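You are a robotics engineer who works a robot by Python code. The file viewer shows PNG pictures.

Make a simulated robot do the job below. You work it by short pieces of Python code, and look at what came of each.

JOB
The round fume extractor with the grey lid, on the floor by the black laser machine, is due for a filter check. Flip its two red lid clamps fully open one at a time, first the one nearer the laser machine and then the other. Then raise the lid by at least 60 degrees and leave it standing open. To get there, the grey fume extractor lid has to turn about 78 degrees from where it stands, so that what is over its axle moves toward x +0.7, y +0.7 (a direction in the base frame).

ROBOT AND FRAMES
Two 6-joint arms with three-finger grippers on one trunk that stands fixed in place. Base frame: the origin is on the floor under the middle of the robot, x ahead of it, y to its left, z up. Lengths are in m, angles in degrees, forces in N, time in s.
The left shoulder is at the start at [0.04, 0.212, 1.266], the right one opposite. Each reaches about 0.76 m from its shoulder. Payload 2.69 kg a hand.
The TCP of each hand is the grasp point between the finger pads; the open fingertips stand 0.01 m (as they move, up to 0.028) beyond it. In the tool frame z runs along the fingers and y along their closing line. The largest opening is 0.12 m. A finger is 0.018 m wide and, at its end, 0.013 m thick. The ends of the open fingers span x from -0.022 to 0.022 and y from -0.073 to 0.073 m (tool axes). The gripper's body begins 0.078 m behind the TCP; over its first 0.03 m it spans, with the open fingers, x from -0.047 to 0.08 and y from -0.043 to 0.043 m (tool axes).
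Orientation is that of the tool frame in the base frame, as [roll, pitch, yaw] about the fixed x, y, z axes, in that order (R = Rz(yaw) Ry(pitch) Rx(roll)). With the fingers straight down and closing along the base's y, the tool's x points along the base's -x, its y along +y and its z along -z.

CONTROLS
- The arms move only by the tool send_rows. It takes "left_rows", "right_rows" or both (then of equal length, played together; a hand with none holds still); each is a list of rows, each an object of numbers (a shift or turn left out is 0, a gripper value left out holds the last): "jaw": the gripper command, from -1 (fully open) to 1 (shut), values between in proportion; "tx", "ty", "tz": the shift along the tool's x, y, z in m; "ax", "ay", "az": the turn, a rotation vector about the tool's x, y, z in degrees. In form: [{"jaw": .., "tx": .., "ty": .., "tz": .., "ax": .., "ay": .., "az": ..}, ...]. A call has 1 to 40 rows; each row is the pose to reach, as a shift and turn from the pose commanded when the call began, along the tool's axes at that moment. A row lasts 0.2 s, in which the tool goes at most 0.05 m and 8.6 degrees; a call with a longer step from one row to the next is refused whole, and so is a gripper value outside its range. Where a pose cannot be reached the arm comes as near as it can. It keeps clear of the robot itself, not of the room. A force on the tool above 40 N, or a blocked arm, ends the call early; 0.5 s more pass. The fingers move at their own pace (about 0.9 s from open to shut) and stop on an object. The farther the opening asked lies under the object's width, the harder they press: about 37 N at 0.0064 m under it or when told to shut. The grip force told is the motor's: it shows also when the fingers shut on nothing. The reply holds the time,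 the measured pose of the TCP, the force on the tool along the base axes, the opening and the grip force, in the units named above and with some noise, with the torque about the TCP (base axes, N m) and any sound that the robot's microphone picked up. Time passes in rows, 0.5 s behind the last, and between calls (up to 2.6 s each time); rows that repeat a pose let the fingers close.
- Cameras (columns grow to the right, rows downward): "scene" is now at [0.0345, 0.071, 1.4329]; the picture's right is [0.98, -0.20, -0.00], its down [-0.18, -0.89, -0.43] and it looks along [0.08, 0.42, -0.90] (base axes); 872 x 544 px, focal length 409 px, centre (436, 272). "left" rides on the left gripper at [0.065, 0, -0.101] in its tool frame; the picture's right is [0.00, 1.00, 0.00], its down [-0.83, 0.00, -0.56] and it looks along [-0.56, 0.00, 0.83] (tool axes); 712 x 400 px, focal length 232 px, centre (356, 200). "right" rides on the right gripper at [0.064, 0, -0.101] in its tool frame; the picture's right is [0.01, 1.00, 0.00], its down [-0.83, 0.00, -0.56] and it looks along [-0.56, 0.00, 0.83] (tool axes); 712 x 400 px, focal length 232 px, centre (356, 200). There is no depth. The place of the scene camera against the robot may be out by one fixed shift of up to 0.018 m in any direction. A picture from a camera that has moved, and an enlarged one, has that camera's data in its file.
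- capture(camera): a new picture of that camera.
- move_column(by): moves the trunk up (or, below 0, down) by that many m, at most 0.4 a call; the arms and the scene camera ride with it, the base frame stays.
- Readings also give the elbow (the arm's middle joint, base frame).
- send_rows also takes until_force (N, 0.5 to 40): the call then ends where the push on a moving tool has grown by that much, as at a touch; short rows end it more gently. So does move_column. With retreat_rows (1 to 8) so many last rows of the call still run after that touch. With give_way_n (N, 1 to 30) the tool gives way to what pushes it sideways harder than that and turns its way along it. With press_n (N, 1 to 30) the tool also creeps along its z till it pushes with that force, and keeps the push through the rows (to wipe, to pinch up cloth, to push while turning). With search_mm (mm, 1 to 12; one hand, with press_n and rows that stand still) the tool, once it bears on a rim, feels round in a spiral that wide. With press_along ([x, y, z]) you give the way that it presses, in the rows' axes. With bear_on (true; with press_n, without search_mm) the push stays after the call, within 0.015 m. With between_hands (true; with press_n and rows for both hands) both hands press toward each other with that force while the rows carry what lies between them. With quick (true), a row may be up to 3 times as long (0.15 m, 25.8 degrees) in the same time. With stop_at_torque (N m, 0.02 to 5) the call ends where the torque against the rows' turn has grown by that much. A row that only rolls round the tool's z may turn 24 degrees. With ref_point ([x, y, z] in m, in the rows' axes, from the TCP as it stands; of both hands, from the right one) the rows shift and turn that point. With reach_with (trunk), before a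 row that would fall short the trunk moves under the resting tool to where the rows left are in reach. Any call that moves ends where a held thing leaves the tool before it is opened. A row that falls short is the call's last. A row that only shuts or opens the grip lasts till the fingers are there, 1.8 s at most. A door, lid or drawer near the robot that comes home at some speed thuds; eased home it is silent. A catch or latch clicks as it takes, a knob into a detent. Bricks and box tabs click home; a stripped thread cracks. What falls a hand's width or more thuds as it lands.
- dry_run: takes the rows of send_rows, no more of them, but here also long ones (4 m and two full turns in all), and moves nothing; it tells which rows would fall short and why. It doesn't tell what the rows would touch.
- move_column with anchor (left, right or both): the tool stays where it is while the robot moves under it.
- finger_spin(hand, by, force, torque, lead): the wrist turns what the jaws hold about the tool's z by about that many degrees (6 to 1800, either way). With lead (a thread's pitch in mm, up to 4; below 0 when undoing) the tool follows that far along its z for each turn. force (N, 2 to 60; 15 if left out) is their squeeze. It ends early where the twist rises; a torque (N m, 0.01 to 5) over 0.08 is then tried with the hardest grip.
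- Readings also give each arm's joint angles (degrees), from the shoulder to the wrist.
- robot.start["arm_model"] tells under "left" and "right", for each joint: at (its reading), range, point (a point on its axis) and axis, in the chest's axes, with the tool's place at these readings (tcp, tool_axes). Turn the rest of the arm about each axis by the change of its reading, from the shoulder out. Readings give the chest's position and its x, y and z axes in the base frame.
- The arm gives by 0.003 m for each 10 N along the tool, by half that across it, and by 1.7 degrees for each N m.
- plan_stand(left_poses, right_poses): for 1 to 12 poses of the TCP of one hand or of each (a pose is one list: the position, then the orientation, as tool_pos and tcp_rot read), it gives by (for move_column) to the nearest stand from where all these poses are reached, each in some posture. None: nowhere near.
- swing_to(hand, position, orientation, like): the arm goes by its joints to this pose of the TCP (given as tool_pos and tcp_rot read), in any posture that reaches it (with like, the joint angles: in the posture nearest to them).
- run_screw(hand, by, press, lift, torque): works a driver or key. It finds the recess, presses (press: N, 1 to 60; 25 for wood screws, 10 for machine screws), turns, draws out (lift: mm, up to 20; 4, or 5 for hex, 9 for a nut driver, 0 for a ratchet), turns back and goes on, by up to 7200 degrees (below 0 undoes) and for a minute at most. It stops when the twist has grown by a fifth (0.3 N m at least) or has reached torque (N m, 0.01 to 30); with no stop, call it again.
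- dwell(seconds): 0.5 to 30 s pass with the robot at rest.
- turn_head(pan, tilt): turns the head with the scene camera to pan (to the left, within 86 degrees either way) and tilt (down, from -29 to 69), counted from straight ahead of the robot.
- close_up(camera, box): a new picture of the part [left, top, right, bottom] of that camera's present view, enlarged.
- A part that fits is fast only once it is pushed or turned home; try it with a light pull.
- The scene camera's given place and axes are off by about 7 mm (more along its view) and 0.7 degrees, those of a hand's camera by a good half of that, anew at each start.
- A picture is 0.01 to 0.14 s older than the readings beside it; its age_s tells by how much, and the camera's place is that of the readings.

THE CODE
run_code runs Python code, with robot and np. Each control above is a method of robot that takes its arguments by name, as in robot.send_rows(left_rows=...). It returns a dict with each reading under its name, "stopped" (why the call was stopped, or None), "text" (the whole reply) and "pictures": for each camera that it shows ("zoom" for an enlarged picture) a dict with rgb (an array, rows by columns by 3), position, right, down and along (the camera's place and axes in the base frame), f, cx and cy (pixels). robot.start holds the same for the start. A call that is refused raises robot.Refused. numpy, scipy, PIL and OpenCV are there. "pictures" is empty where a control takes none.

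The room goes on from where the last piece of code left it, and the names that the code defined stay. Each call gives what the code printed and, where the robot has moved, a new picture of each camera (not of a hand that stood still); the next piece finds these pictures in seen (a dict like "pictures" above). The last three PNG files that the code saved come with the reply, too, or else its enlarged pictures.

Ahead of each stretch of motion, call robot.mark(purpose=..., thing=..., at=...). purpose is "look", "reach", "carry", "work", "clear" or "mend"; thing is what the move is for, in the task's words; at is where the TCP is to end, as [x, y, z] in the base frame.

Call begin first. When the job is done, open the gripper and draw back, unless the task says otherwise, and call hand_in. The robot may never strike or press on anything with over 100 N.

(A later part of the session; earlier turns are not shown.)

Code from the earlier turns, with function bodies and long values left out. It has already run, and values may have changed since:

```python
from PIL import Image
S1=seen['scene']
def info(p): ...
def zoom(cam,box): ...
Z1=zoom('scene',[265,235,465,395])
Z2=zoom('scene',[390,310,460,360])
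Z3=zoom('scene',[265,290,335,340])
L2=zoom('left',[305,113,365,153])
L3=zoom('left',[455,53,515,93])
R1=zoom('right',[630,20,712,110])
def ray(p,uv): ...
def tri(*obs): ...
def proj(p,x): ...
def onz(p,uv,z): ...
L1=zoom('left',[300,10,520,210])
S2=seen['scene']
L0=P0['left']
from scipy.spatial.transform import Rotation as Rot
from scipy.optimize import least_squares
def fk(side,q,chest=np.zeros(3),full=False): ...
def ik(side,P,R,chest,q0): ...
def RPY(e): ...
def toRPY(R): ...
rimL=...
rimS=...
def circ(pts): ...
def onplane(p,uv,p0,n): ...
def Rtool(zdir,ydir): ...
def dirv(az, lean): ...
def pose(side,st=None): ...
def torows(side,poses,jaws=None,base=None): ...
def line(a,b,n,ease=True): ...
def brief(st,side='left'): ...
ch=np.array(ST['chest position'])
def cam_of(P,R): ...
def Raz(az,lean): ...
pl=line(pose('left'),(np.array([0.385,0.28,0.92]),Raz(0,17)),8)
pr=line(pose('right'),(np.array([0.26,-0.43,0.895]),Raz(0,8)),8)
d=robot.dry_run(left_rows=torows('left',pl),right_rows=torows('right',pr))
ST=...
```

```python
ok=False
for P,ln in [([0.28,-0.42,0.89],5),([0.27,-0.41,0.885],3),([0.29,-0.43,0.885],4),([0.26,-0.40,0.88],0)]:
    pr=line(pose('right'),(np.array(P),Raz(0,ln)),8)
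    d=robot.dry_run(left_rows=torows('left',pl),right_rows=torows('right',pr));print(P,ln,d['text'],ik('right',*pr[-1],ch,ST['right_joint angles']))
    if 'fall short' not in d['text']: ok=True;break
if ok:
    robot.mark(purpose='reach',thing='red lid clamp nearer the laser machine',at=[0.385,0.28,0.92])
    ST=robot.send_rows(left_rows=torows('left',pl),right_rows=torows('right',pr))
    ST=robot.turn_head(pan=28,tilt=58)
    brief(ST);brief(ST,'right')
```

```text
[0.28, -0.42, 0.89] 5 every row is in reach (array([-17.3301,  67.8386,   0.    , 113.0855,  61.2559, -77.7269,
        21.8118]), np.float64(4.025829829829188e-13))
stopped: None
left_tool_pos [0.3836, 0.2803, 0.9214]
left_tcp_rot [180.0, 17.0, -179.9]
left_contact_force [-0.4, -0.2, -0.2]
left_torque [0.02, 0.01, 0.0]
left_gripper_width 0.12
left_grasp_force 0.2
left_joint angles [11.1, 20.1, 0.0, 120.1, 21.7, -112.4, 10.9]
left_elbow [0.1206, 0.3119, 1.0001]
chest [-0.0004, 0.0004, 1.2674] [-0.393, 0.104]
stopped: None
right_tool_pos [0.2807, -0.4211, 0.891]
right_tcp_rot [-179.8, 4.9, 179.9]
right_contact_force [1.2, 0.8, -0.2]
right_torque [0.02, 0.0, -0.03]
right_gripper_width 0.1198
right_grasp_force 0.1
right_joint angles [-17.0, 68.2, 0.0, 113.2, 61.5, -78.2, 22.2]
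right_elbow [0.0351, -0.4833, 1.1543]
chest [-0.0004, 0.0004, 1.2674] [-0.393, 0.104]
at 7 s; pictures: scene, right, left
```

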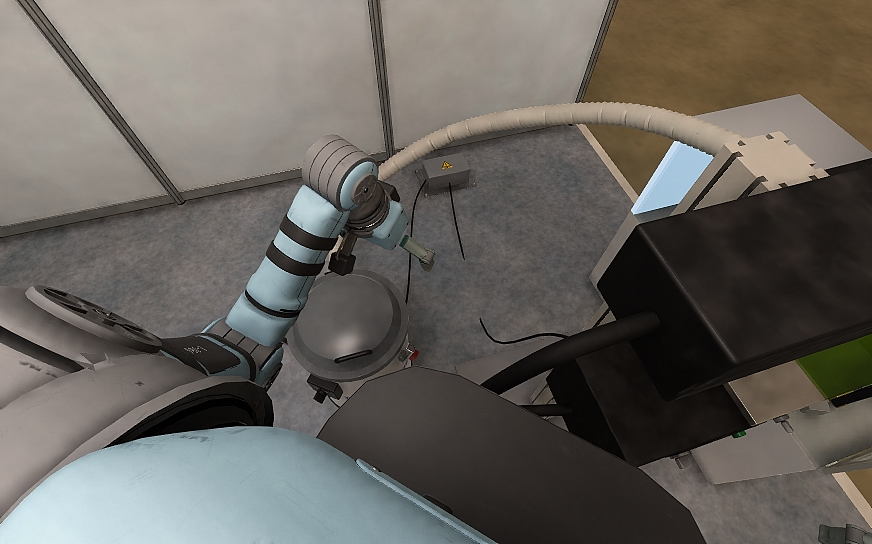

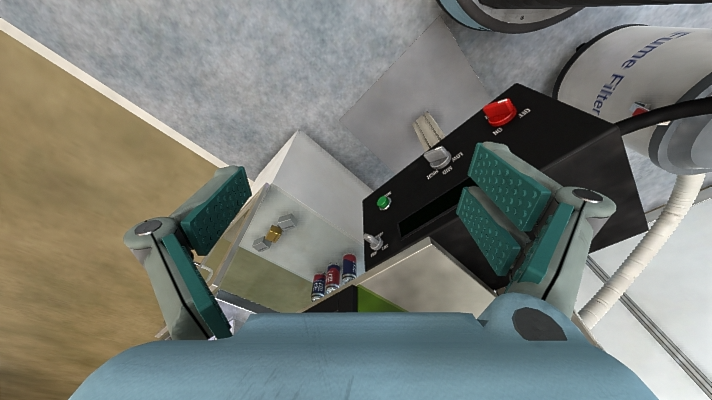

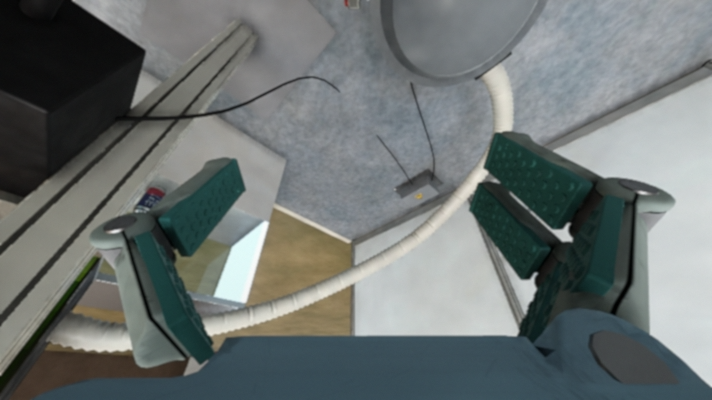

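```python
V1=dict(seen)
V1['zA']=zoom('left',[320,0,400,45]);V1['zH']=zoom('left',[440,30,540,90]);V1['zR']=zoom('right',[600,70,712,180])
robot.mark(purpose='reach',thing='red lid clamp nearer the laser machine',at=[0.384,0.28,0.80])
ST=robot.move_column(by=-0.12);brief(ST)
Image.fromarray(zoom('scene',[400,290,680,465])['rgb']).save('c.png')
```

```text
stopped: None
left_tool_pos [0.3832, 0.2797, 0.8037]
left_tcp_rot [180.0, 17.0, -179.9]
left_contact_force [0.0, 0.2, -0.5]
left_torque [-0.01, -0.03, -0.02]
left_gripper_width 0.12
left_grasp_force 0.1
left_joint angles [11.2, 20.0, 0.0, 120.2, 21.5, -112.6, 10.8]
left_elbow [0.1226, 0.3122, 0.8789]
chest [0.0002, 0.0004, 1.1472] [-0.273, 0.224]
at 9 s; pictures: scene, right, left, c.png
```

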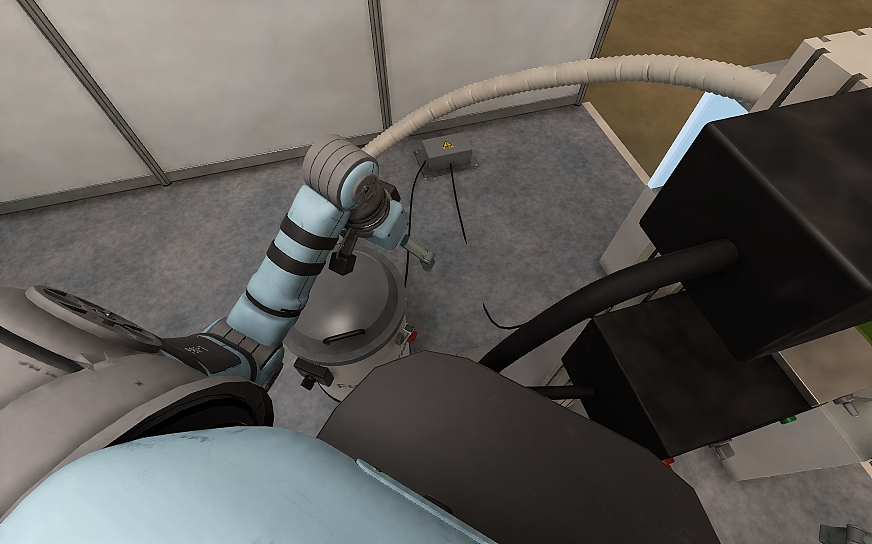

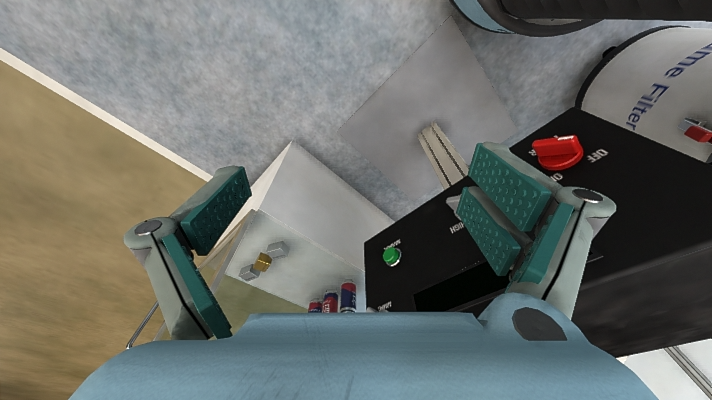

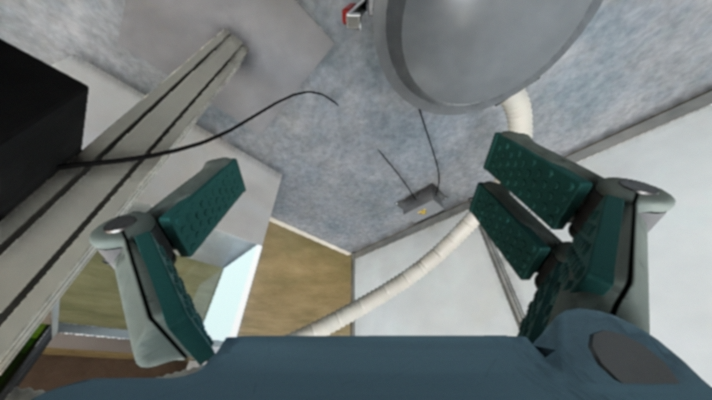

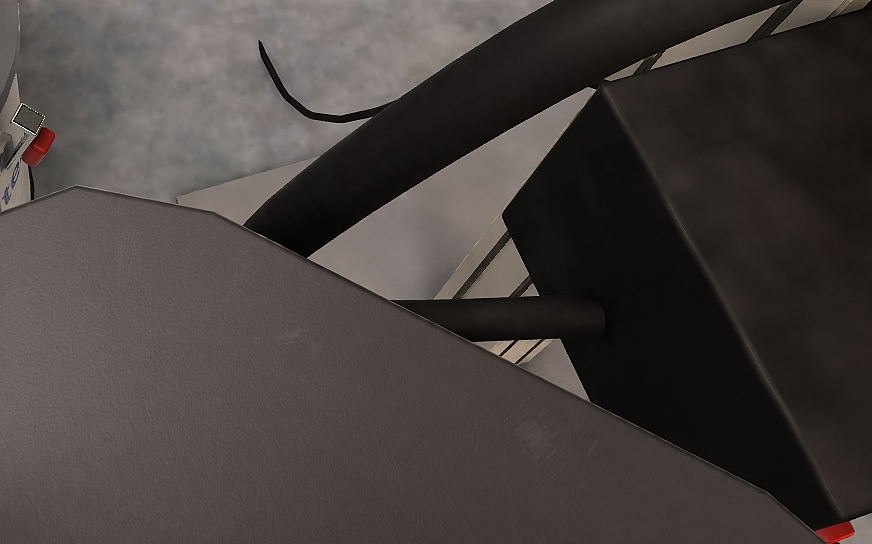

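```python
V2=dict(seen)
for V,us in [(V1,[(318,437),(335,411),(365,380),(412,366),(460,374),(636,466),(693,512),(709,543)]),(V2,[(318,437),(335,408),(375,367),(424,350),(469,358),(647,448),(693,488),(720,543)])]:
    p=V['scene'];print(p['position'],p['along'])
    for u in us:
        o,d=ray(p,u);print(u,d[:2]/-d[2])
a=V1['scene']['rgb'][320:544,280:760];b=V2['scene']['rgb'][320:544,280:760]
im=np.vstack([a,b]).astype(float);im=255*(im/255)**0.6
Image.fromarray(im.astype(np.uint8)).resize((960,896),Image.LANCZOS).save('a.png')
V2['zA']=zoom('left',[320,0,400,45]);V2['zH']=zoom('left',[460,60,560,120]);V2['zR']=zoom('right',[650,100,712,160])
z=zoom('right',[420,0,712,120])['rgb'].astype(float)
Image.fromarray((255*(z/255)**0.6).astype(np.uint8)).save('b.png')
z=L0['rgb'][0:180,0:360].astype(float)
Image.fromarray((255*(z/255)**0.5).astype(np.uint8)).resize((1080,540),Image.LANCZOS).save('c.png')
```

```text
[0.0934 0.0386 1.4419] [ 0.4682  0.2482 -0.848 ]
(318, 437) [0.0289 0.3231]
(335, 411) [0.0951 0.3225]
(365, 380) [0.1913 0.3004]
(412, 366) [0.2768 0.2153]
(460, 374) [0.315  0.0993]
(636, 466) [ 0.3107 -0.3386]
(693, 512) [ 0.2783 -0.4659]
(709, 543) [ 0.2369 -0.5042]
[0.0932 0.0387 1.3228] [ 0.4683  0.2483 -0.848 ]
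(318, 437) [0.029  0.3231]
(335, 408) [0.101  0.3266]
(375, 367) [0.231  0.2964]
(424, 350) [0.3283 0.2091]
(469, 358) [0.3632 0.0974]
(647, 448) [ 0.36   -0.3518]
(693, 488) [ 0.3252 -0.4582]
(720, 543) [ 0.2476 -0.5241]
at 9 s; pictures: a.png, b.png, c.png
```

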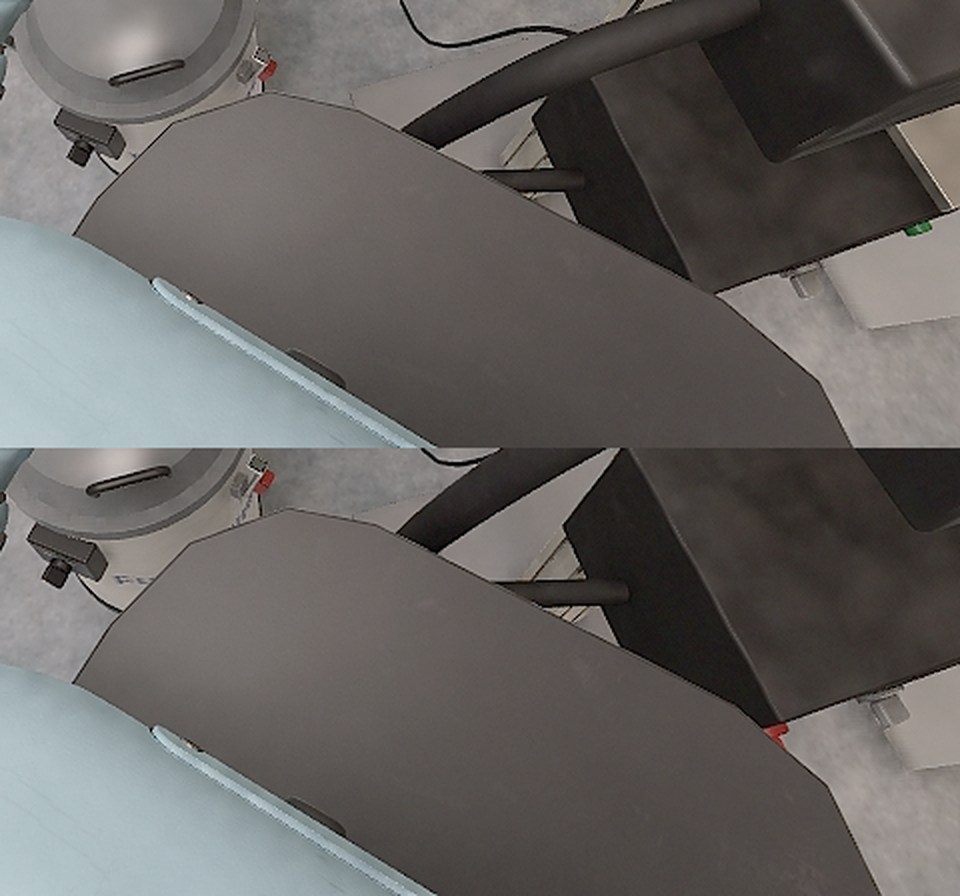

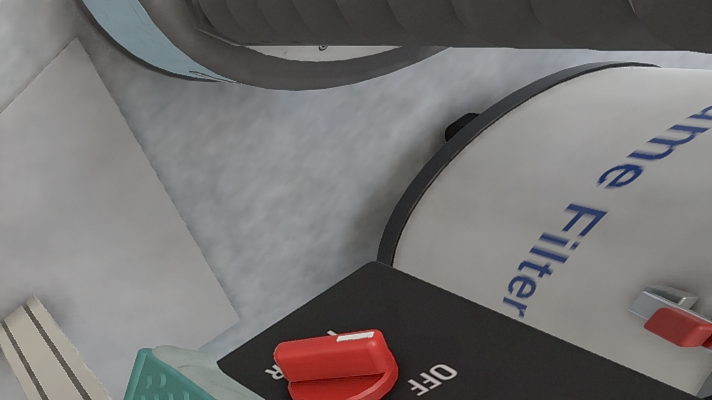

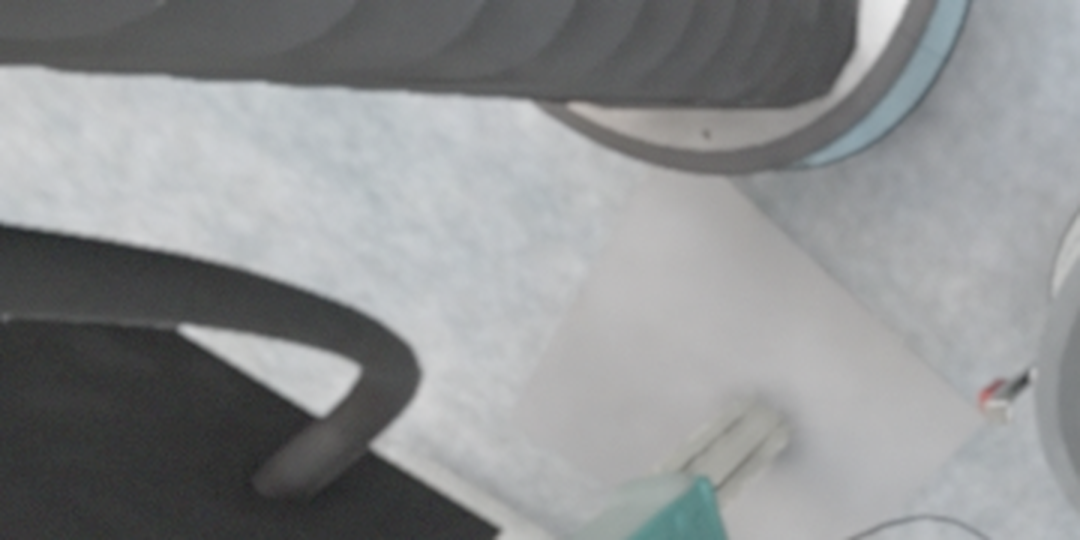

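```python
obs=[(S1,[(678,319),(640,327),(600,337),(560,351),(530,363),(507,374)]),
(S2,[(357,320),(343,347),(324,385),(310,430),(304,470),(303,488),(398,415),(375,444),(355,466)]),
(V1['scene'],[(655,320),(620,330),(580,343),(540,360),(510,377),(490,388),(566,409),(530,409)]),
(V2['scene'],[(733,252),(680,266),(630,282),(580,305),(530,335),(490,363),(592,392),(545,392)]),
(L0,[(0,90),(60,97),(100,107),(125,118),(130,127),(115,144),(92,162)]),
(V1['right'],[(617,128),(650,119),(680,112),(710,108)])]
def bez(c,t):
    c=c.reshape(-1,3);t=t[:,None];from math import comb;n=len(c)-1
    return sum(comb(n,i)*t**i*(1-t)**(n-i)*c[i] for i in range(n+1))
tt=np.linspace(0,1,600)
c0=np.array([[0.335,-0.062,1.1],[0.17,0.09,1.12],[0.19,0.07,0.85],[0.28,-0.01,0.6],[0.37,-0.1,0.68]]).ravel()
def res(c):
    X=bez(c,tt);out=[]
    for p,us in obs:
        for u in us:
            o,d=ray(p,u);v=X-o;out.append(np.min(np.linalg.norm(v-np.outer(v@d,d),axis=1)))
    return np.r_[np.array(out)*1000,(c-c0)*10]
o=least_squares(res,c0);print(np.round(o.fun[:-15],1));print(bez(o.x,np.linspace(0,1,15)))
print(onplane(V1['right'],(700,4),[0,-0.068,0],np.array([0,1.,0])),onplane(V2['right'],(700,20.5),[0,-0.068,0],np.array([0,1.,0])),onplane(L0,(5,22),[0,0.068,0],np.array([0,1.,0])))
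```

```text
[ 0.8  0.9  0.5  0.3  0.3  0.4  3.5  2.4  4.   2.7  0.4  1.9  5.5  6.6
 14.   0.9  0.7  2.1  2.4  0.8  1.   1.7  1.8  5.5  4.2  1.9  1.4  2.4
  2.5  2.   0.3  1.1  2.   1.6  1.   4.5 13.   1.7  9.5  2.9  1.4  1.4]
[[ 0.3233 -0.0612  1.1092]
 [ 0.2945 -0.0294  1.1031]
 [ 0.2668  0.0007  1.0838]
 [ 0.2435  0.0271  1.052 ]
 [ 0.227   0.048   1.0092]
 [ 0.219   0.0623  0.9574]
 [ 0.2201  0.0692  0.8996]
 [ 0.2301  0.0683  0.839 ]
 [ 0.248   0.0596  0.7799]
 [ 0.2716  0.0436  0.727 ]
 [ 0.2981  0.0212  0.6857]
 [ 0.3236 -0.0063  0.6621]
 [ 0.3435 -0.0373  0.6631]
 [ 0.3521 -0.0695  0.6959]
 [ 0.343  -0.1005  0.7687]]
[ 0.1986 -0.068   0.6743] [ 0.2116 -0.068   0.5663] [0.1913 0.068  0.7921]
at 9 s; pictures: none, as the robot has not moved
```

```python
robot.mark(purpose='reach',thing='red lid clamp nearer the laser machine',at=[0.384,0.28,0.71])
ST=robot.move_column(by=-0.09,until_force=10);brief(ST);print(ST['text'])
```

```text
stopped: None
left_tool_pos [0.3835, 0.2797, 0.7136]
left_tcp_rot [180.0, 17.0, -179.9]
left_contact_force [0.2, 0.2, -0.8]
left_torque [0.03, 0.01, 0.03]
left_gripper_width 0.12
left_grasp_force 0.0
left_joint angles [11.2, 19.9, 0.0, 120.1, 21.5, -112.5, 10.8]
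left_elbow [0.1201, 0.3086, 0.7932]
chest [0.0004, -0.0003, 1.0581] [-0.183, 0.314]
time_s: 15.0
left_tool_pos: [0.3835, 0.2797, 0.7136]
left_tcp_rot: [180.0, 17.0, -179.9]
left_contact_force: [0.2, 0.2, -0.8]
left_torque: [0.03, 0.01, 0.03]
left_gripper_width: 0.12
left_grasp_force: 0.0
left_joint angles: [11.2, 19.9, 0.0, 120.1, 21.5, -112.5, 10.8]
left_elbow: [0.1201, 0.3086, 0.7932]
right_tool_pos: [0.2818, -0.422, 0.6828]
right_tcp_rot: [-180.0, 4.9, 179.9]
right_contact_force: [-0.5, 0.7, 0.1]
right_torque: [0.01, 0.0, -0.02]
right_gripper_width: 0.1198
right_grasp_force: 0.1
right_joint angles: [-17.1, 68.5, 0.0, 113.1, 61.8, -77.8, 22.0]
right_elbow: [0.0334, -0.4881, 0.9466]
trunk travel left (down, up): [-0.183, 0.314]
chest position: [0.0004, -0.0003, 1.0581]
chest axes: [[1.0, 0.0, -0.0001], [0.0, 1.0, 0.0001], [0.0001, -0.0001, 1.0]]
head pan, tilt: [27.9, 58.0]
at 15 s; pictures: scene, right, left
```

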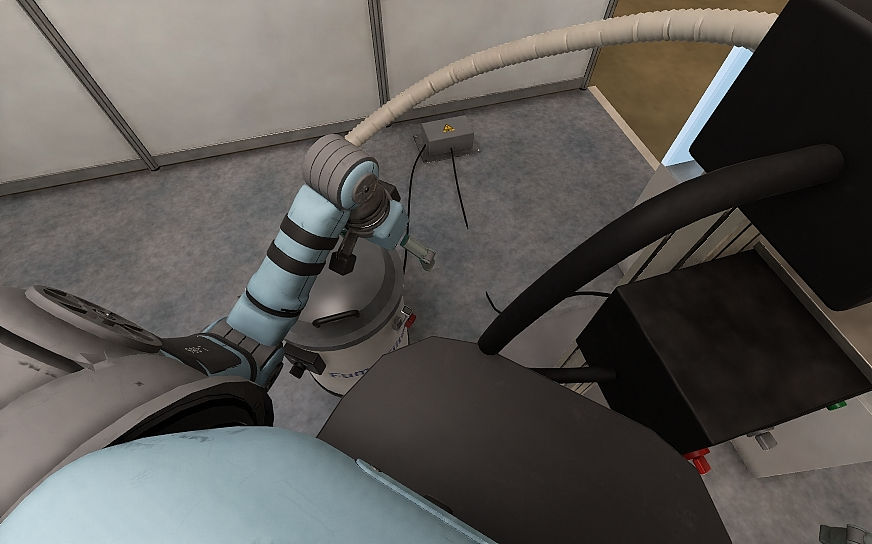

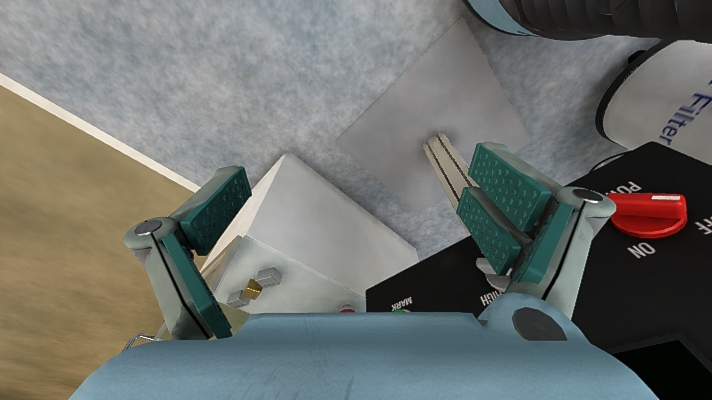

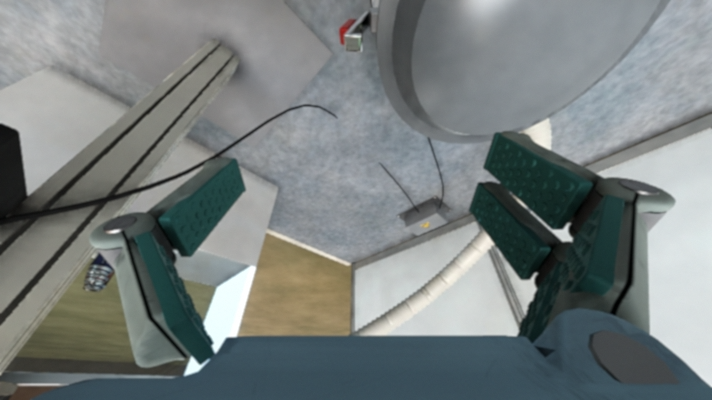

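```python
V3=dict(seen)
V3['zA']=zoom('left',[310,0,410,60]);V3['zS']=zoom('scene',[275,270,435,385])
robot.mark(purpose='reach',thing='red lid clamp nearer the laser machine',at=[0.384,0.28,0.57])
ST=robot.move_column(by=-0.145,until_force=10);brief(ST);print(ST['chest axes'],ST['right_contact_force'])
V4={}
V4['zA']=zoom('left',[270,10,450,130]);V4['zS']=zoom('scene',[265,225,435,365]);V4['zR']=zoom('right',[560,60,712,220])
```

```text
stopped: None
left_tool_pos [0.3843, 0.2799, 0.5662]
left_tcp_rot [180.0, 16.9, -179.9]
left_contact_force [-0.4, -0.2, -0.2]
left_torque [0.02, 0.01, -0.01]
left_gripper_width 0.12
left_grasp_force 0.0
left_joint angles [10.9, 19.8, 0.0, 119.7, 21.3, -112.0, 10.5]
left_elbow [0.1181, 0.3099, 0.6471]
chest [0.0001, 0.0009, 0.9132] [-0.038, 0.459]
[[1.0, 0.0, -0.0002], [0.0, 1.0, 0.0001], [0.0002, -0.0001, 1.0]] [0.6, -0.2, 0.2]
at 25 s; pictures: scene, right, left, 045_zoom.png, 046_zoom.png, 047_zoom.png
```

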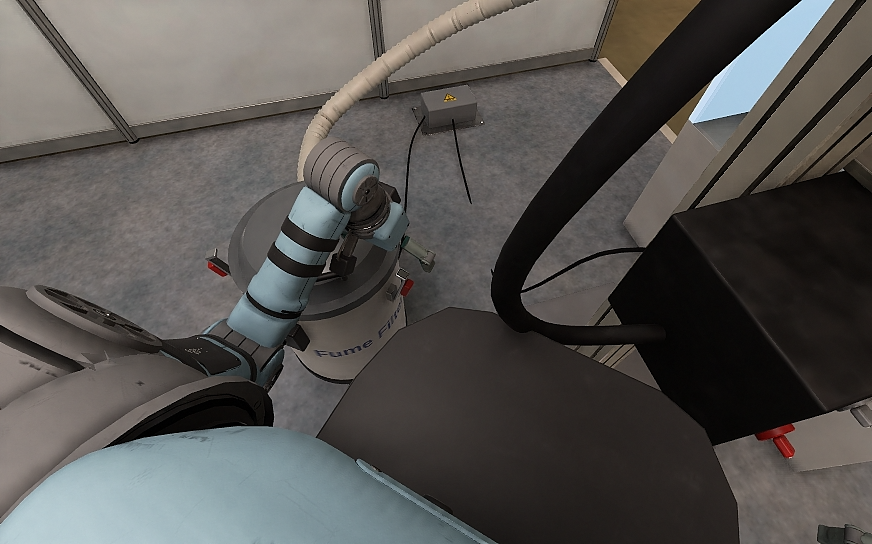

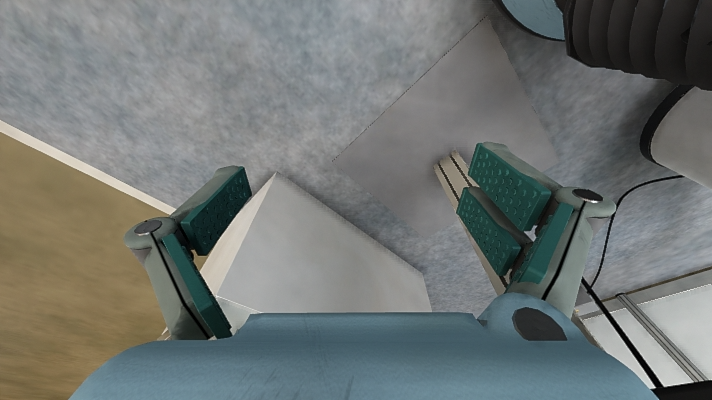

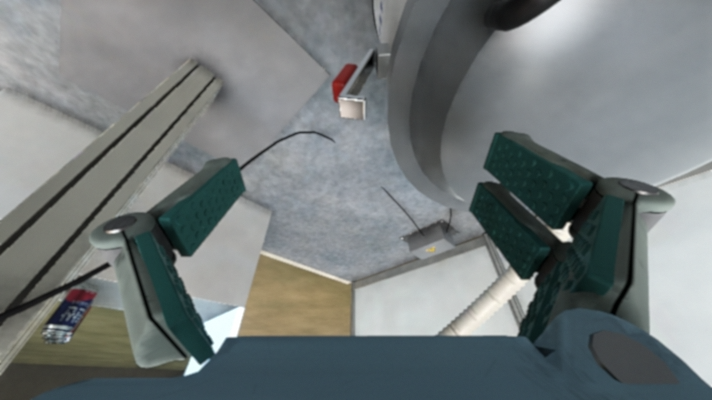

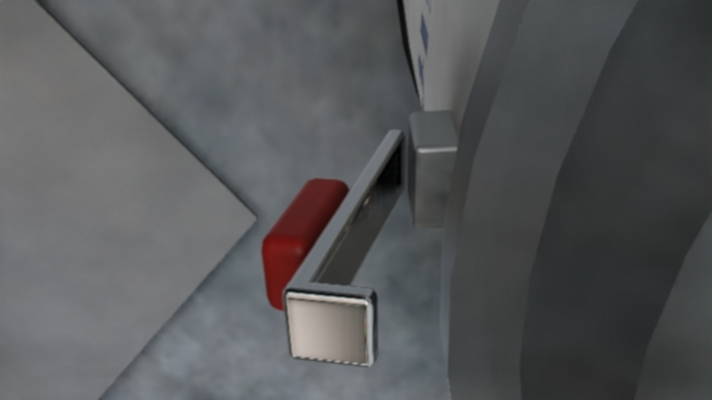

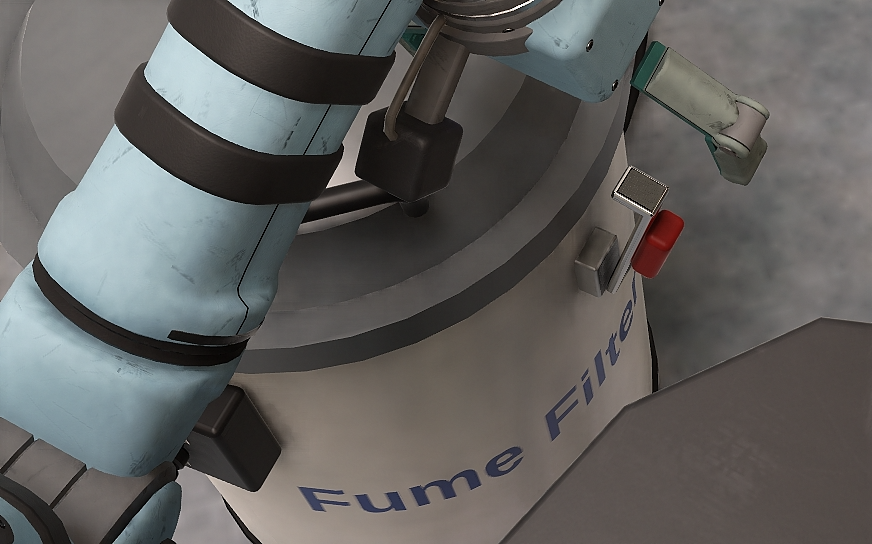

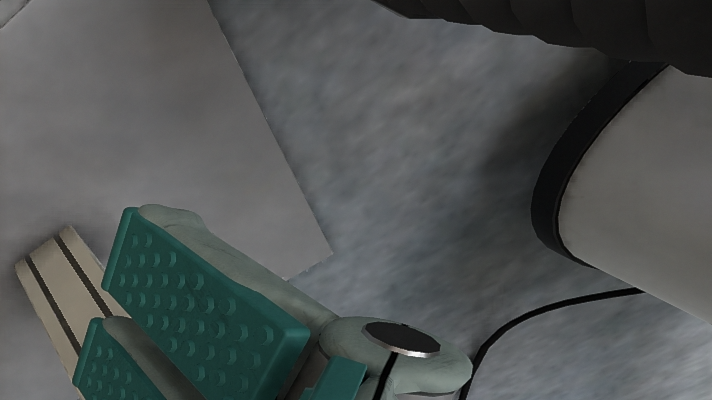

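```python
V4.update(dict(seen))
V4['sA']=zoom('scene',[365,258,440,305]);V4['sB']=zoom('scene',[185,240,260,287])
Image.fromarray(V4['sA']['rgb']).save('a.png');Image.fromarray(V4['sB']['rgb']).save('b.png')
Image.fromarray(np.vstack([np.hstack([V3['zA']['rgb'],V2['zR']['rgb']]),np.hstack([V1['zH']['rgb'],V1['zR']['rgb']])])).save('c.png')
```

```text
at 25 s; pictures: a.png, b.png, c.png
```

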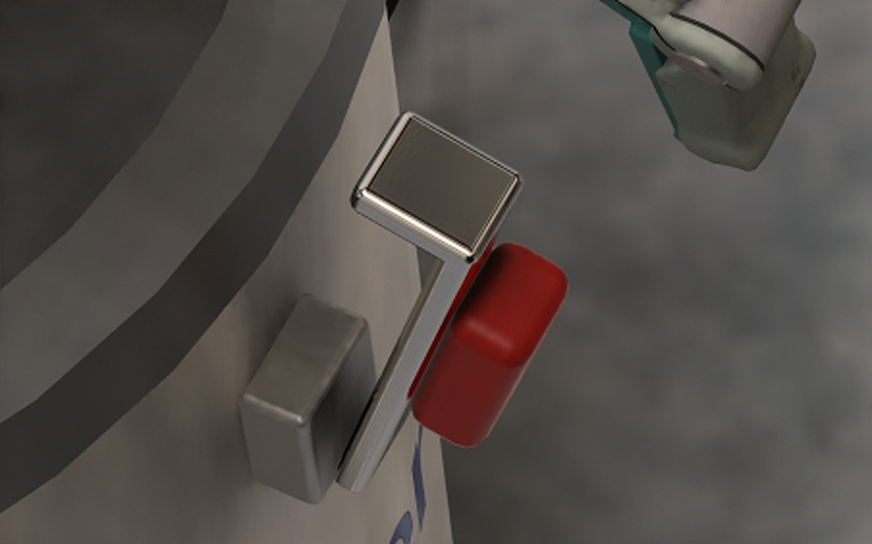

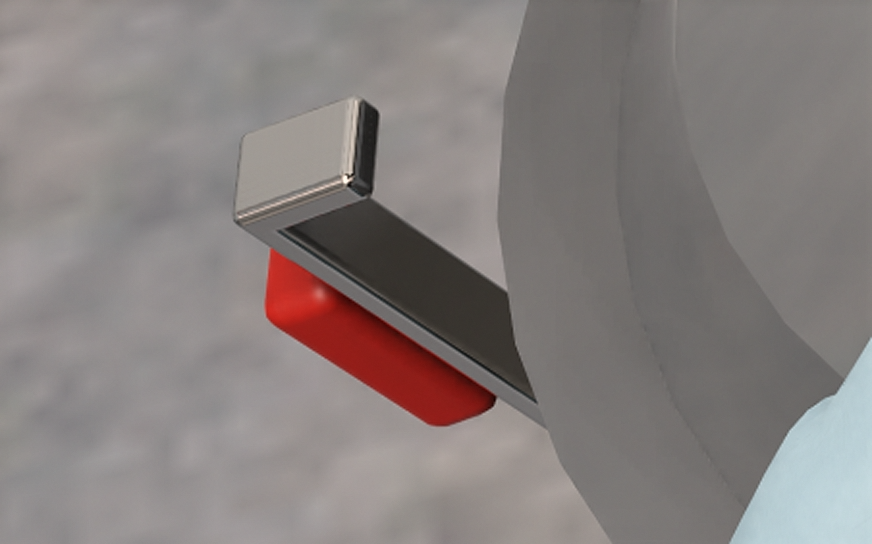

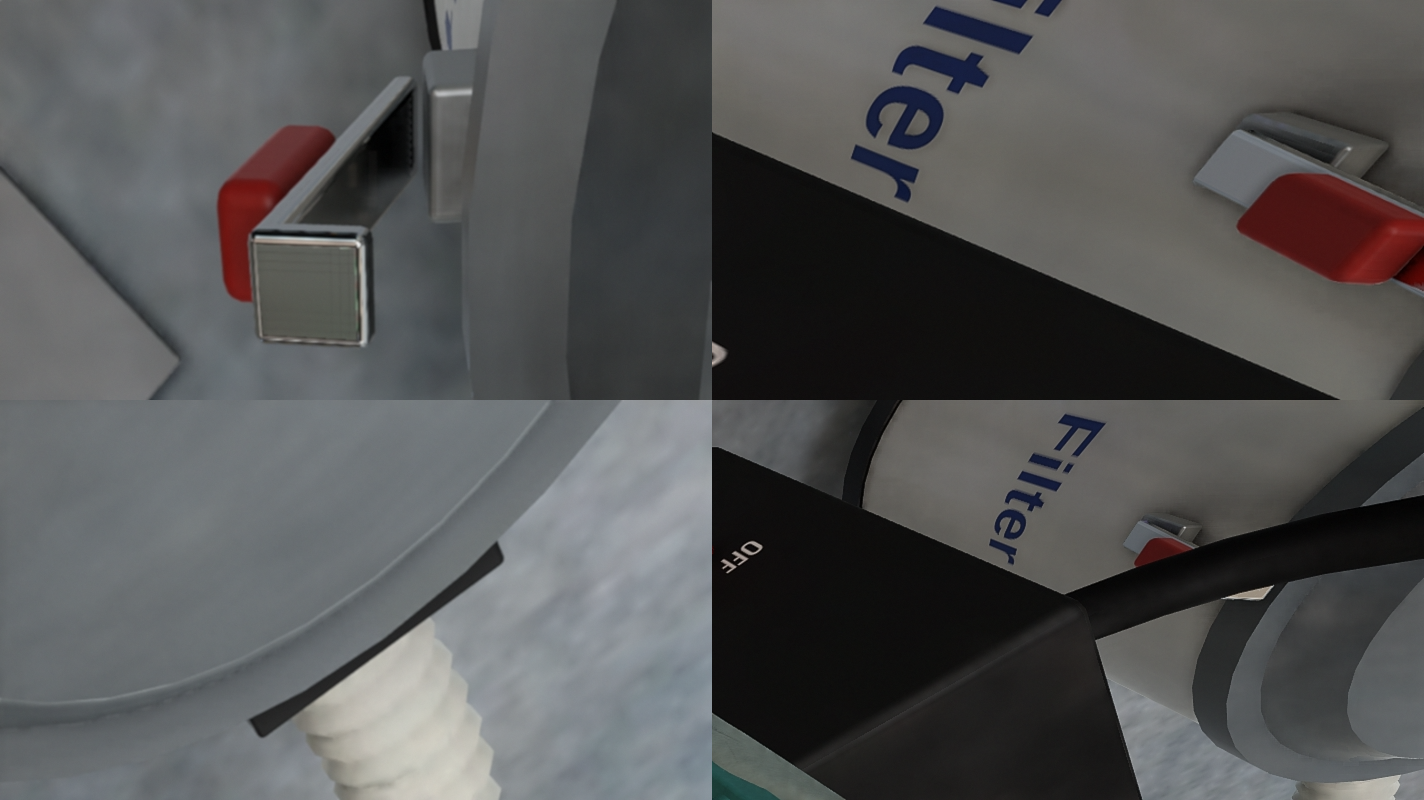

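```python
OB={}
def add(name,*obs):
    OB.setdefault(name,[]).extend(obs)
for p,c,us in [(Z2,'s',[(418,180),(491,226),(455,285),(380,236)]),(L2,'l',[(376,282),(294,277),(288,209),(371,210)]),(V3['zA'],'l',[(364,345),(257,340),(251,235),(362,237)]),(V4['zA'],'l',[(371,364),(291,357),(285,293),(370,298)]),(V4['sA'],'s',[(408,112),(522,177),(472,259),(356,192)]),(R1,'r',[(517,216),None,(483,175),(541,175)])]:
    for n_,u in zip(['Aif','Aof','Aon','Ain'],us):
        if u: add(n_,(p,c,u))
add('Abase',(Z2,'s',(358,373)),(L2,'l',(430,87)),(V3['zA'],'l',(397,76)),(V4['zA'],'l',(391,129)),(V4['sA'],'s',(357,492)),(V2['zR'],'r',(525,129)))
add('Abr',(Z2,'s',(329,335)),(V3['zA'],'l',(432,93)),(V4['zA'],'l',(418,150)),(V4['sA'],'s',(306,420)),(V2['zR'],'r',(633,148)))
add('Abrb',(Z2,'s',(334,377)),(V3['zA'],'l',(425,53)),(V4['zA'],'l',(410,113)),(V4['sA'],'s',(316,504)))
for p,c,us in [(Z3,'s',[(303,158),(385,141),(384,207),(303,222)]),(L3,'l',[(468,222),(385,295),(354,228),(433,155)]),(V4['sB'],'s',[(241,136),(358,96),(349,181),(234,219)])]:
    for n_,u in zip(['Bof','Bif','Bin','Bon'],us): add(n_,(p,c,u))
add('plate',(L1,'l',(193,261)),(V3['zA'],'l',(181,360)),(V4['zA'],'l',(257,217)),(V2['left'],'l',(333,42)),(Z1,'s',(780,396)))
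add('hinge1',(L1,'l',(460,313)),(V1['zH'],'l',(503,160)))
add('hinge2',(L1,'l',(412,348)),(V1['zH'],'l',(262,337)),(Z1,'s',(456,41)))
add('h1',(Z1,'s',(390,351)),(L1,'l',(326,141)),(V3['scene'],'s',(316,322)),(V2['scene'],'s',(326,341)))
add('h2',(Z1,'s',(502,329)),(L1,'l',(265,203)),(V3['scene'],'s',(356,312)),(V2['scene'],'s',(363,332)))
add('sign',(S1,'s',(471,151)),(L0,'l',(410,274)),(V1['scene'],'s',(446,166)),(V1['left'],'l',(419,196)),(V2['scene'],'s',(447,146)),(V2['left'],'l',(422,211)),(V3['scene'],'s',(448,129)),(V3['left'],'l',(426,225)),(V4['scene'],'s',(449,98)),(V4['left'],'l',(430,249)),(S2,'s',(132,311)))
CE=np.zeros(21)
def corr(p,c,e=None):
    e=CE if e is None else e;i='slr'.index(c)*6
    R=np.c_[p['right'],p['down'],p['along']];R2=R@Rot.from_rotvec(e[i+3:i+6]).as_matrix()
    q={k:p[k] for k in ('f','cx','cy')}
    q.update(position=np.array(p['position'])+R@e[i:i+3]+(e[18:21] if c=='s' else 0),right=R2[:,0],down=R2[:,1],along=R2[:,2]);return q
def BA(show=True):
    global CE,PT
    names=list(OB);X0=np.array([tri(*[(p,u) for p,c,u in OB[n_]])[0] for n_ in names])
    sig=np.r_[[.004,.004,.006],[.008]*3,[.002,.002,.003],[.004]*3,[.002,.002,.003],[.004]*3,[.007]*3]
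    def f(x):
        e=x[:21];X=x[21:].reshape(-1,3);out=[]
        for n_,P in zip(names,X):
            for p,c,u in OB[n_]:
                q=corr(p,c,e);dist=np.linalg.norm(P-q['position'])
                sg=np.sqrt(1.0**2+(p['f']*0.0007/dist)**2+(p['f']*0.0012)**2)
                out+=list((proj(q,P)-u)/sg)
        return np.r_[out,e/sig]
    o=least_squares(f,np.r_[CE,X0.ravel()],loss='soft_l1',x_scale=0.01)
    CE=o.x[:21];PT=dict(zip(names,o.x[21:].reshape(-1,3)))
    if show:
        print('rms',np.sqrt(np.mean(o.fun**2)),np.abs(o.fun).max());print(CE.reshape(-1,3))
        for k,v in PT.items():print(k,v)
BA()
```

```text
rms 0.5304684662565301 2.13433883218668
[[-0.0031 -0.0012  0.0029]
 [ 0.0006  0.0061 -0.0075]
 [-0.0008 -0.0007  0.0061]
 [-0.0058  0.0042 -0.0079]
 [ 0.0004  0.0006 -0.0024]
 [ 0.0004  0.0027  0.0042]
 [-0.0122  0.0046  0.0001]]
Aif [0.4015 0.2841 0.4726]
Aof [0.4021 0.2645 0.4686]
Aon [0.3863 0.2638 0.4669]
Ain [0.3852 0.2835 0.472 ]
Abase [0.3837 0.2919 0.372 ]
Abr [0.3815 0.2984 0.3949]
Abrb [0.3807 0.2977 0.3675]
Bof [0.2629 0.613  0.4726]
Bif [0.2756 0.5975 0.4781]
Bin [0.2634 0.5877 0.4771]
Bon [0.2509 0.6016 0.4732]
plate [0.5585 0.2106 0.0175]
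hinge1 [0.486  0.6166 0.4324]
hinge2 [0.5482 0.5677 0.4192]
h1 [0.2696 0.402  0.5142]
h2 [0.3254 0.3459 0.5128]
sign [1.3649 0.6632 0.0948]
at 25 s; pictures: none, as the robot has not moved
```

```python
C=np.array([0.384,0.459,0])
def azv(a): return np.array([np.cos(np.radians(a)),np.sin(np.radians(a)),0])
UP=np.array([0,0,1.])
HA=np.array([0.3925,0.294,0.374]);oA=azv(-87)
RA=Raz(3,9);offA=np.array([0.009,0.0315,0.026])
def poseA(rho,z,R=None):
    R=RA if R is None else R
    return (HA+oA*rho+UP*z-R@offA,R)
def jaw(w): return 1-2*w/0.12
ch=np.array(ST['chest position']);q=ST['left_joint angles']
for rho,z in [(0.001,0.113),(0.001,0.089),(0.053,0.053),(0.075,0),(0.06,-0.05)]:
    q,e=ik('left',*poseA(rho,z),ch,q);print(np.round(q),round(e,1),fk('left',q,ch,True)[2][3])
print(robot.dry_run(left_rows=torows('left',[poseA(*a) for a in [(0.001,0.113),(0.001,0.089),(0.053,0.053),(0.075,0),(0.06,-0.05)]]))['text'])
```

```text
[  15.   10.    0.  104.   10. -109.    5.] 0.0 [0.1416 0.2652 0.642 ]
[  13.   10.    0.  100.    9. -104.    5.] 0.0 [0.1343 0.2622 0.6388]
[ 12.  -1.   0.  93.  -1. -97.   3.] 0.0 [0.13   0.2082 0.633 ]
[ 12.  -4.   0.  81.  -5. -84.   4.] 0.0 [0.1285 0.1909 0.6334]
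[ 14.  -2.   0.  67.  -2. -72.   4.] 0.0 [0.1367 0.2045 0.6353]
left hand would fall short: row 4, 5 (row 4: the arm would meet the robot's body; short by 0.058 m and 0.0 degrees; no clear posture reaches the last pose from here; it does with the tool turned by [-15.0, -1.0, -2.0] degrees about the base axes; with reach_with the robot looks for a place from which the rows are in reach)
at 25 s; pictures: scene
```

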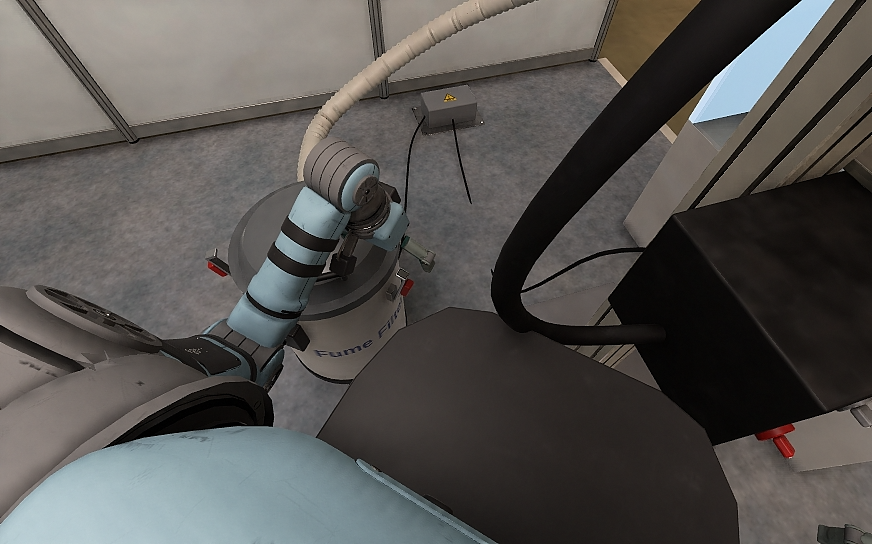

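```python
def RAo(b): return Rot.from_rotvec(-np.radians(b)*azv(3)).as_matrix()@RA
test=[poseA(0.001,0.115),poseA(0.001,0.089),poseA(0.053,0.053,RAo(7)),poseA(0.075,0,RAo(11)),poseA(0.07,-0.026,RAo(11)),poseA(0.058,-0.048,RAo(9))]
d=robot.dry_run(left_rows=torows('left',test));print(d['text'])
if 'fall short' not in d['text']:
    robot.mark(purpose='reach',thing='red lid clamp nearer the laser machine',at=[float(v) for v in test[1][0]])
    pl=line(pose('left'),test[0],6)
    ST=robot.send_rows(left_rows=torows('left',pl,jaw(0.05)));brief(ST);print(test[0][0])
    V5={'zA':zoom('left',[300,100,480,230]),'sA':zoom('scene',[365,235,465,305])}
```

```text
every row is in reach
stopped: None
left_tool_pos [0.3991, 0.2628, 0.516]
left_tcp_rot [-179.8, 9.1, -177.4]
left_contact_force [0.5, 0.5, 0.0]
left_torque [-0.02, 0.0, 0.01]
left_gripper_width 0.0503
left_grasp_force 0.1
left_joint angles [14.9, 10.9, 0.0, 104.1, 11.4, -109.6, 5.4]
left_elbow [0.1399, 0.2672, 0.6429]
chest [0.0, 0.0009, 0.9132] [-0.038, 0.459]
[0.399  0.2618 0.5161]
at 26 s; pictures: scene, left, 055_zoom.png, 056_zoom.png
```

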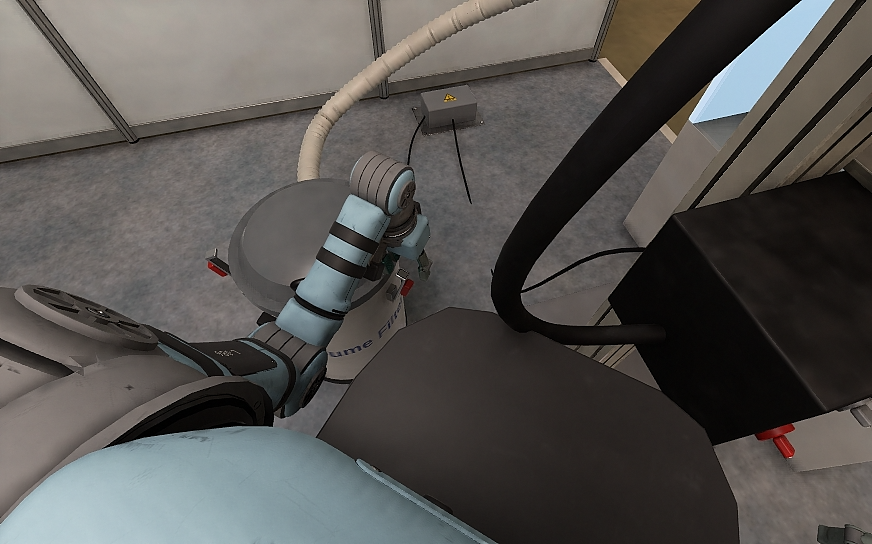

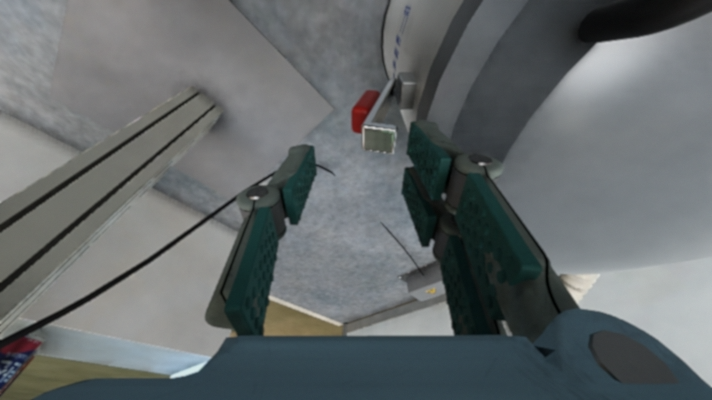

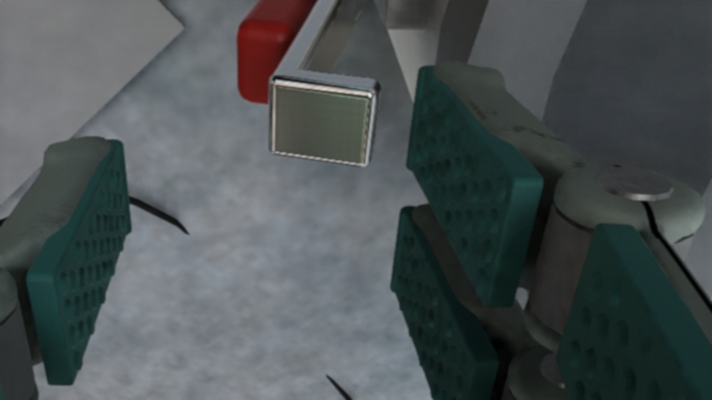

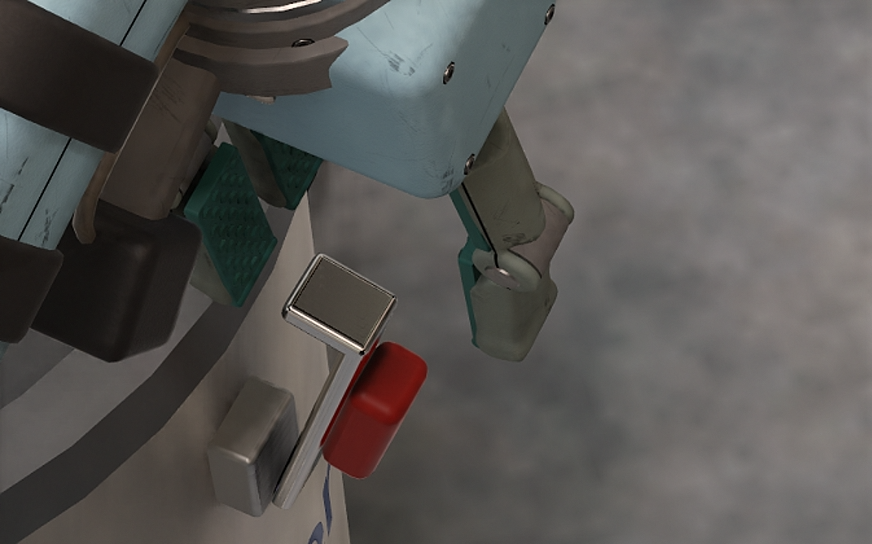

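```python
V5.update(dict(seen))
for p,c,us in [(V5['zA'],'l',[(367,165),(271,153),(272,79),(373,91)]),(V5['sA'],'s',[(321,254),(397,297),(362,352),(285,307)])]:
    for n_,u in zip(['Aif','Aof','Aon','Ain'],us): add(n_,(p,c,u))
add('f1',(V5['zA'],'l',(418,68)),(V5['sA'],'s',(241,307)))
add('f2',(V5['zA'],'l',(406,167)),(V5['sA'],'s',(277,241)))
add('plate',(V5['zA'],'l',(185,27)))
BA()
P,R=pose('left')
for k in ['f1','f2','Aif','Ain','Aon','Abase']:print(k,R.T@(PT[k]-P))
# rim top outer edge
ro=[(L1,'l',rimL),(Z1,'s',rimS),(V4['zS'],'s',[(250,349),(340,337),(440,299),(500,260),(555,205),(598,150)]),(V4['zA'],'l',[(525,0),(488,120),(455,260),(452,330)]),(V5['zA'],'l',[(488,0),(470,55)]),(V4['sB'],'s',[(527,0),(505,90),(498,220),(513,340),(560,460)]),(V5['scene'],'s',[(230,243),(240,216),(265,195),(295,184),(330,179)])]
def f(x):
    return np.concatenate([[ (np.linalg.norm(onz(corr(p,c),u,x[2])[:2]-x[:2])-x[3])*1000 for u in us] for p,c,us in ro])
o=least_squares(f,[0.384,0.459,0.46,0.156],loss='soft_l1');print(o.x,np.round(o.fun,1))
```

```text
rms 0.5540530355362177 2.736691275969207
[[-0.0027 -0.0019  0.0022]
 [-0.0005  0.0066 -0.0058]
 [-0.0013 -0.0004  0.0018]
 [-0.0018  0.0038 -0.0051]
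 [ 0.0001  0.0002 -0.0082]
 [ 0.0017  0.0032  0.0034]
 [-0.0161  0.006   0.0014]]
Aif [0.3966 0.284  0.4768]
Aof [0.3972 0.2644 0.4724]
Aon [0.3814 0.2638 0.471 ]
Ain [0.3803 0.2834 0.4763]
Abase [0.3787 0.2918 0.3761]
Abr [0.3766 0.2982 0.399 ]
Abrb [0.3756 0.2976 0.3724]
Bof [0.2596 0.6142 0.4743]
Bif [0.2723 0.5984 0.4799]
Bin [0.26   0.5886 0.4789]
Bon [0.2475 0.6027 0.475 ]
plate [0.5527 0.211  0.018 ]
hinge1 [0.479  0.6127 0.4421]
hinge2 [0.5404 0.5641 0.4289]
h1 [0.2654 0.4019 0.5183]
h2 [0.3209 0.3458 0.5172]
sign [1.3643 0.6639 0.092 ]
f1 [0.3695 0.2877 0.4887]
f2 [0.3879 0.2891 0.4902]
f1 [0.0323 0.0263 0.0223]
f2 [0.0139 0.0268 0.0238]
Aif [0.0077 0.0215 0.0384]
Ain [0.0239 0.0215 0.0363]
Aon [0.0246 0.002  0.0416]
Abase [0.0409 0.0304 0.135 ]
[0.3781 0.4581 0.4729 0.1566] [-1.4  0.6  3.2  2.8  0.  -0.3 -0.5 -1.1  1.6  3.8  4.5 -0.6 -6.2 -4.1
 -0.6  0.2 -0.2 -0.3  1.3  1.5 -1.2  0.3  0.7  0.2  0.1  2.2  1.4  0.9
 -0.7 -2.8 -2.2  0.5  0.  -0.8 -1.4 -2.7 -0.3  1.  -0.1  0.1 -0.7  0.4
  0.4 -0.2  0.  -0.   0.4  0.1 -1.   5.7  2.9 -4.2 -2.8]
at 26 s; pictures: none, as the robot has not moved
```

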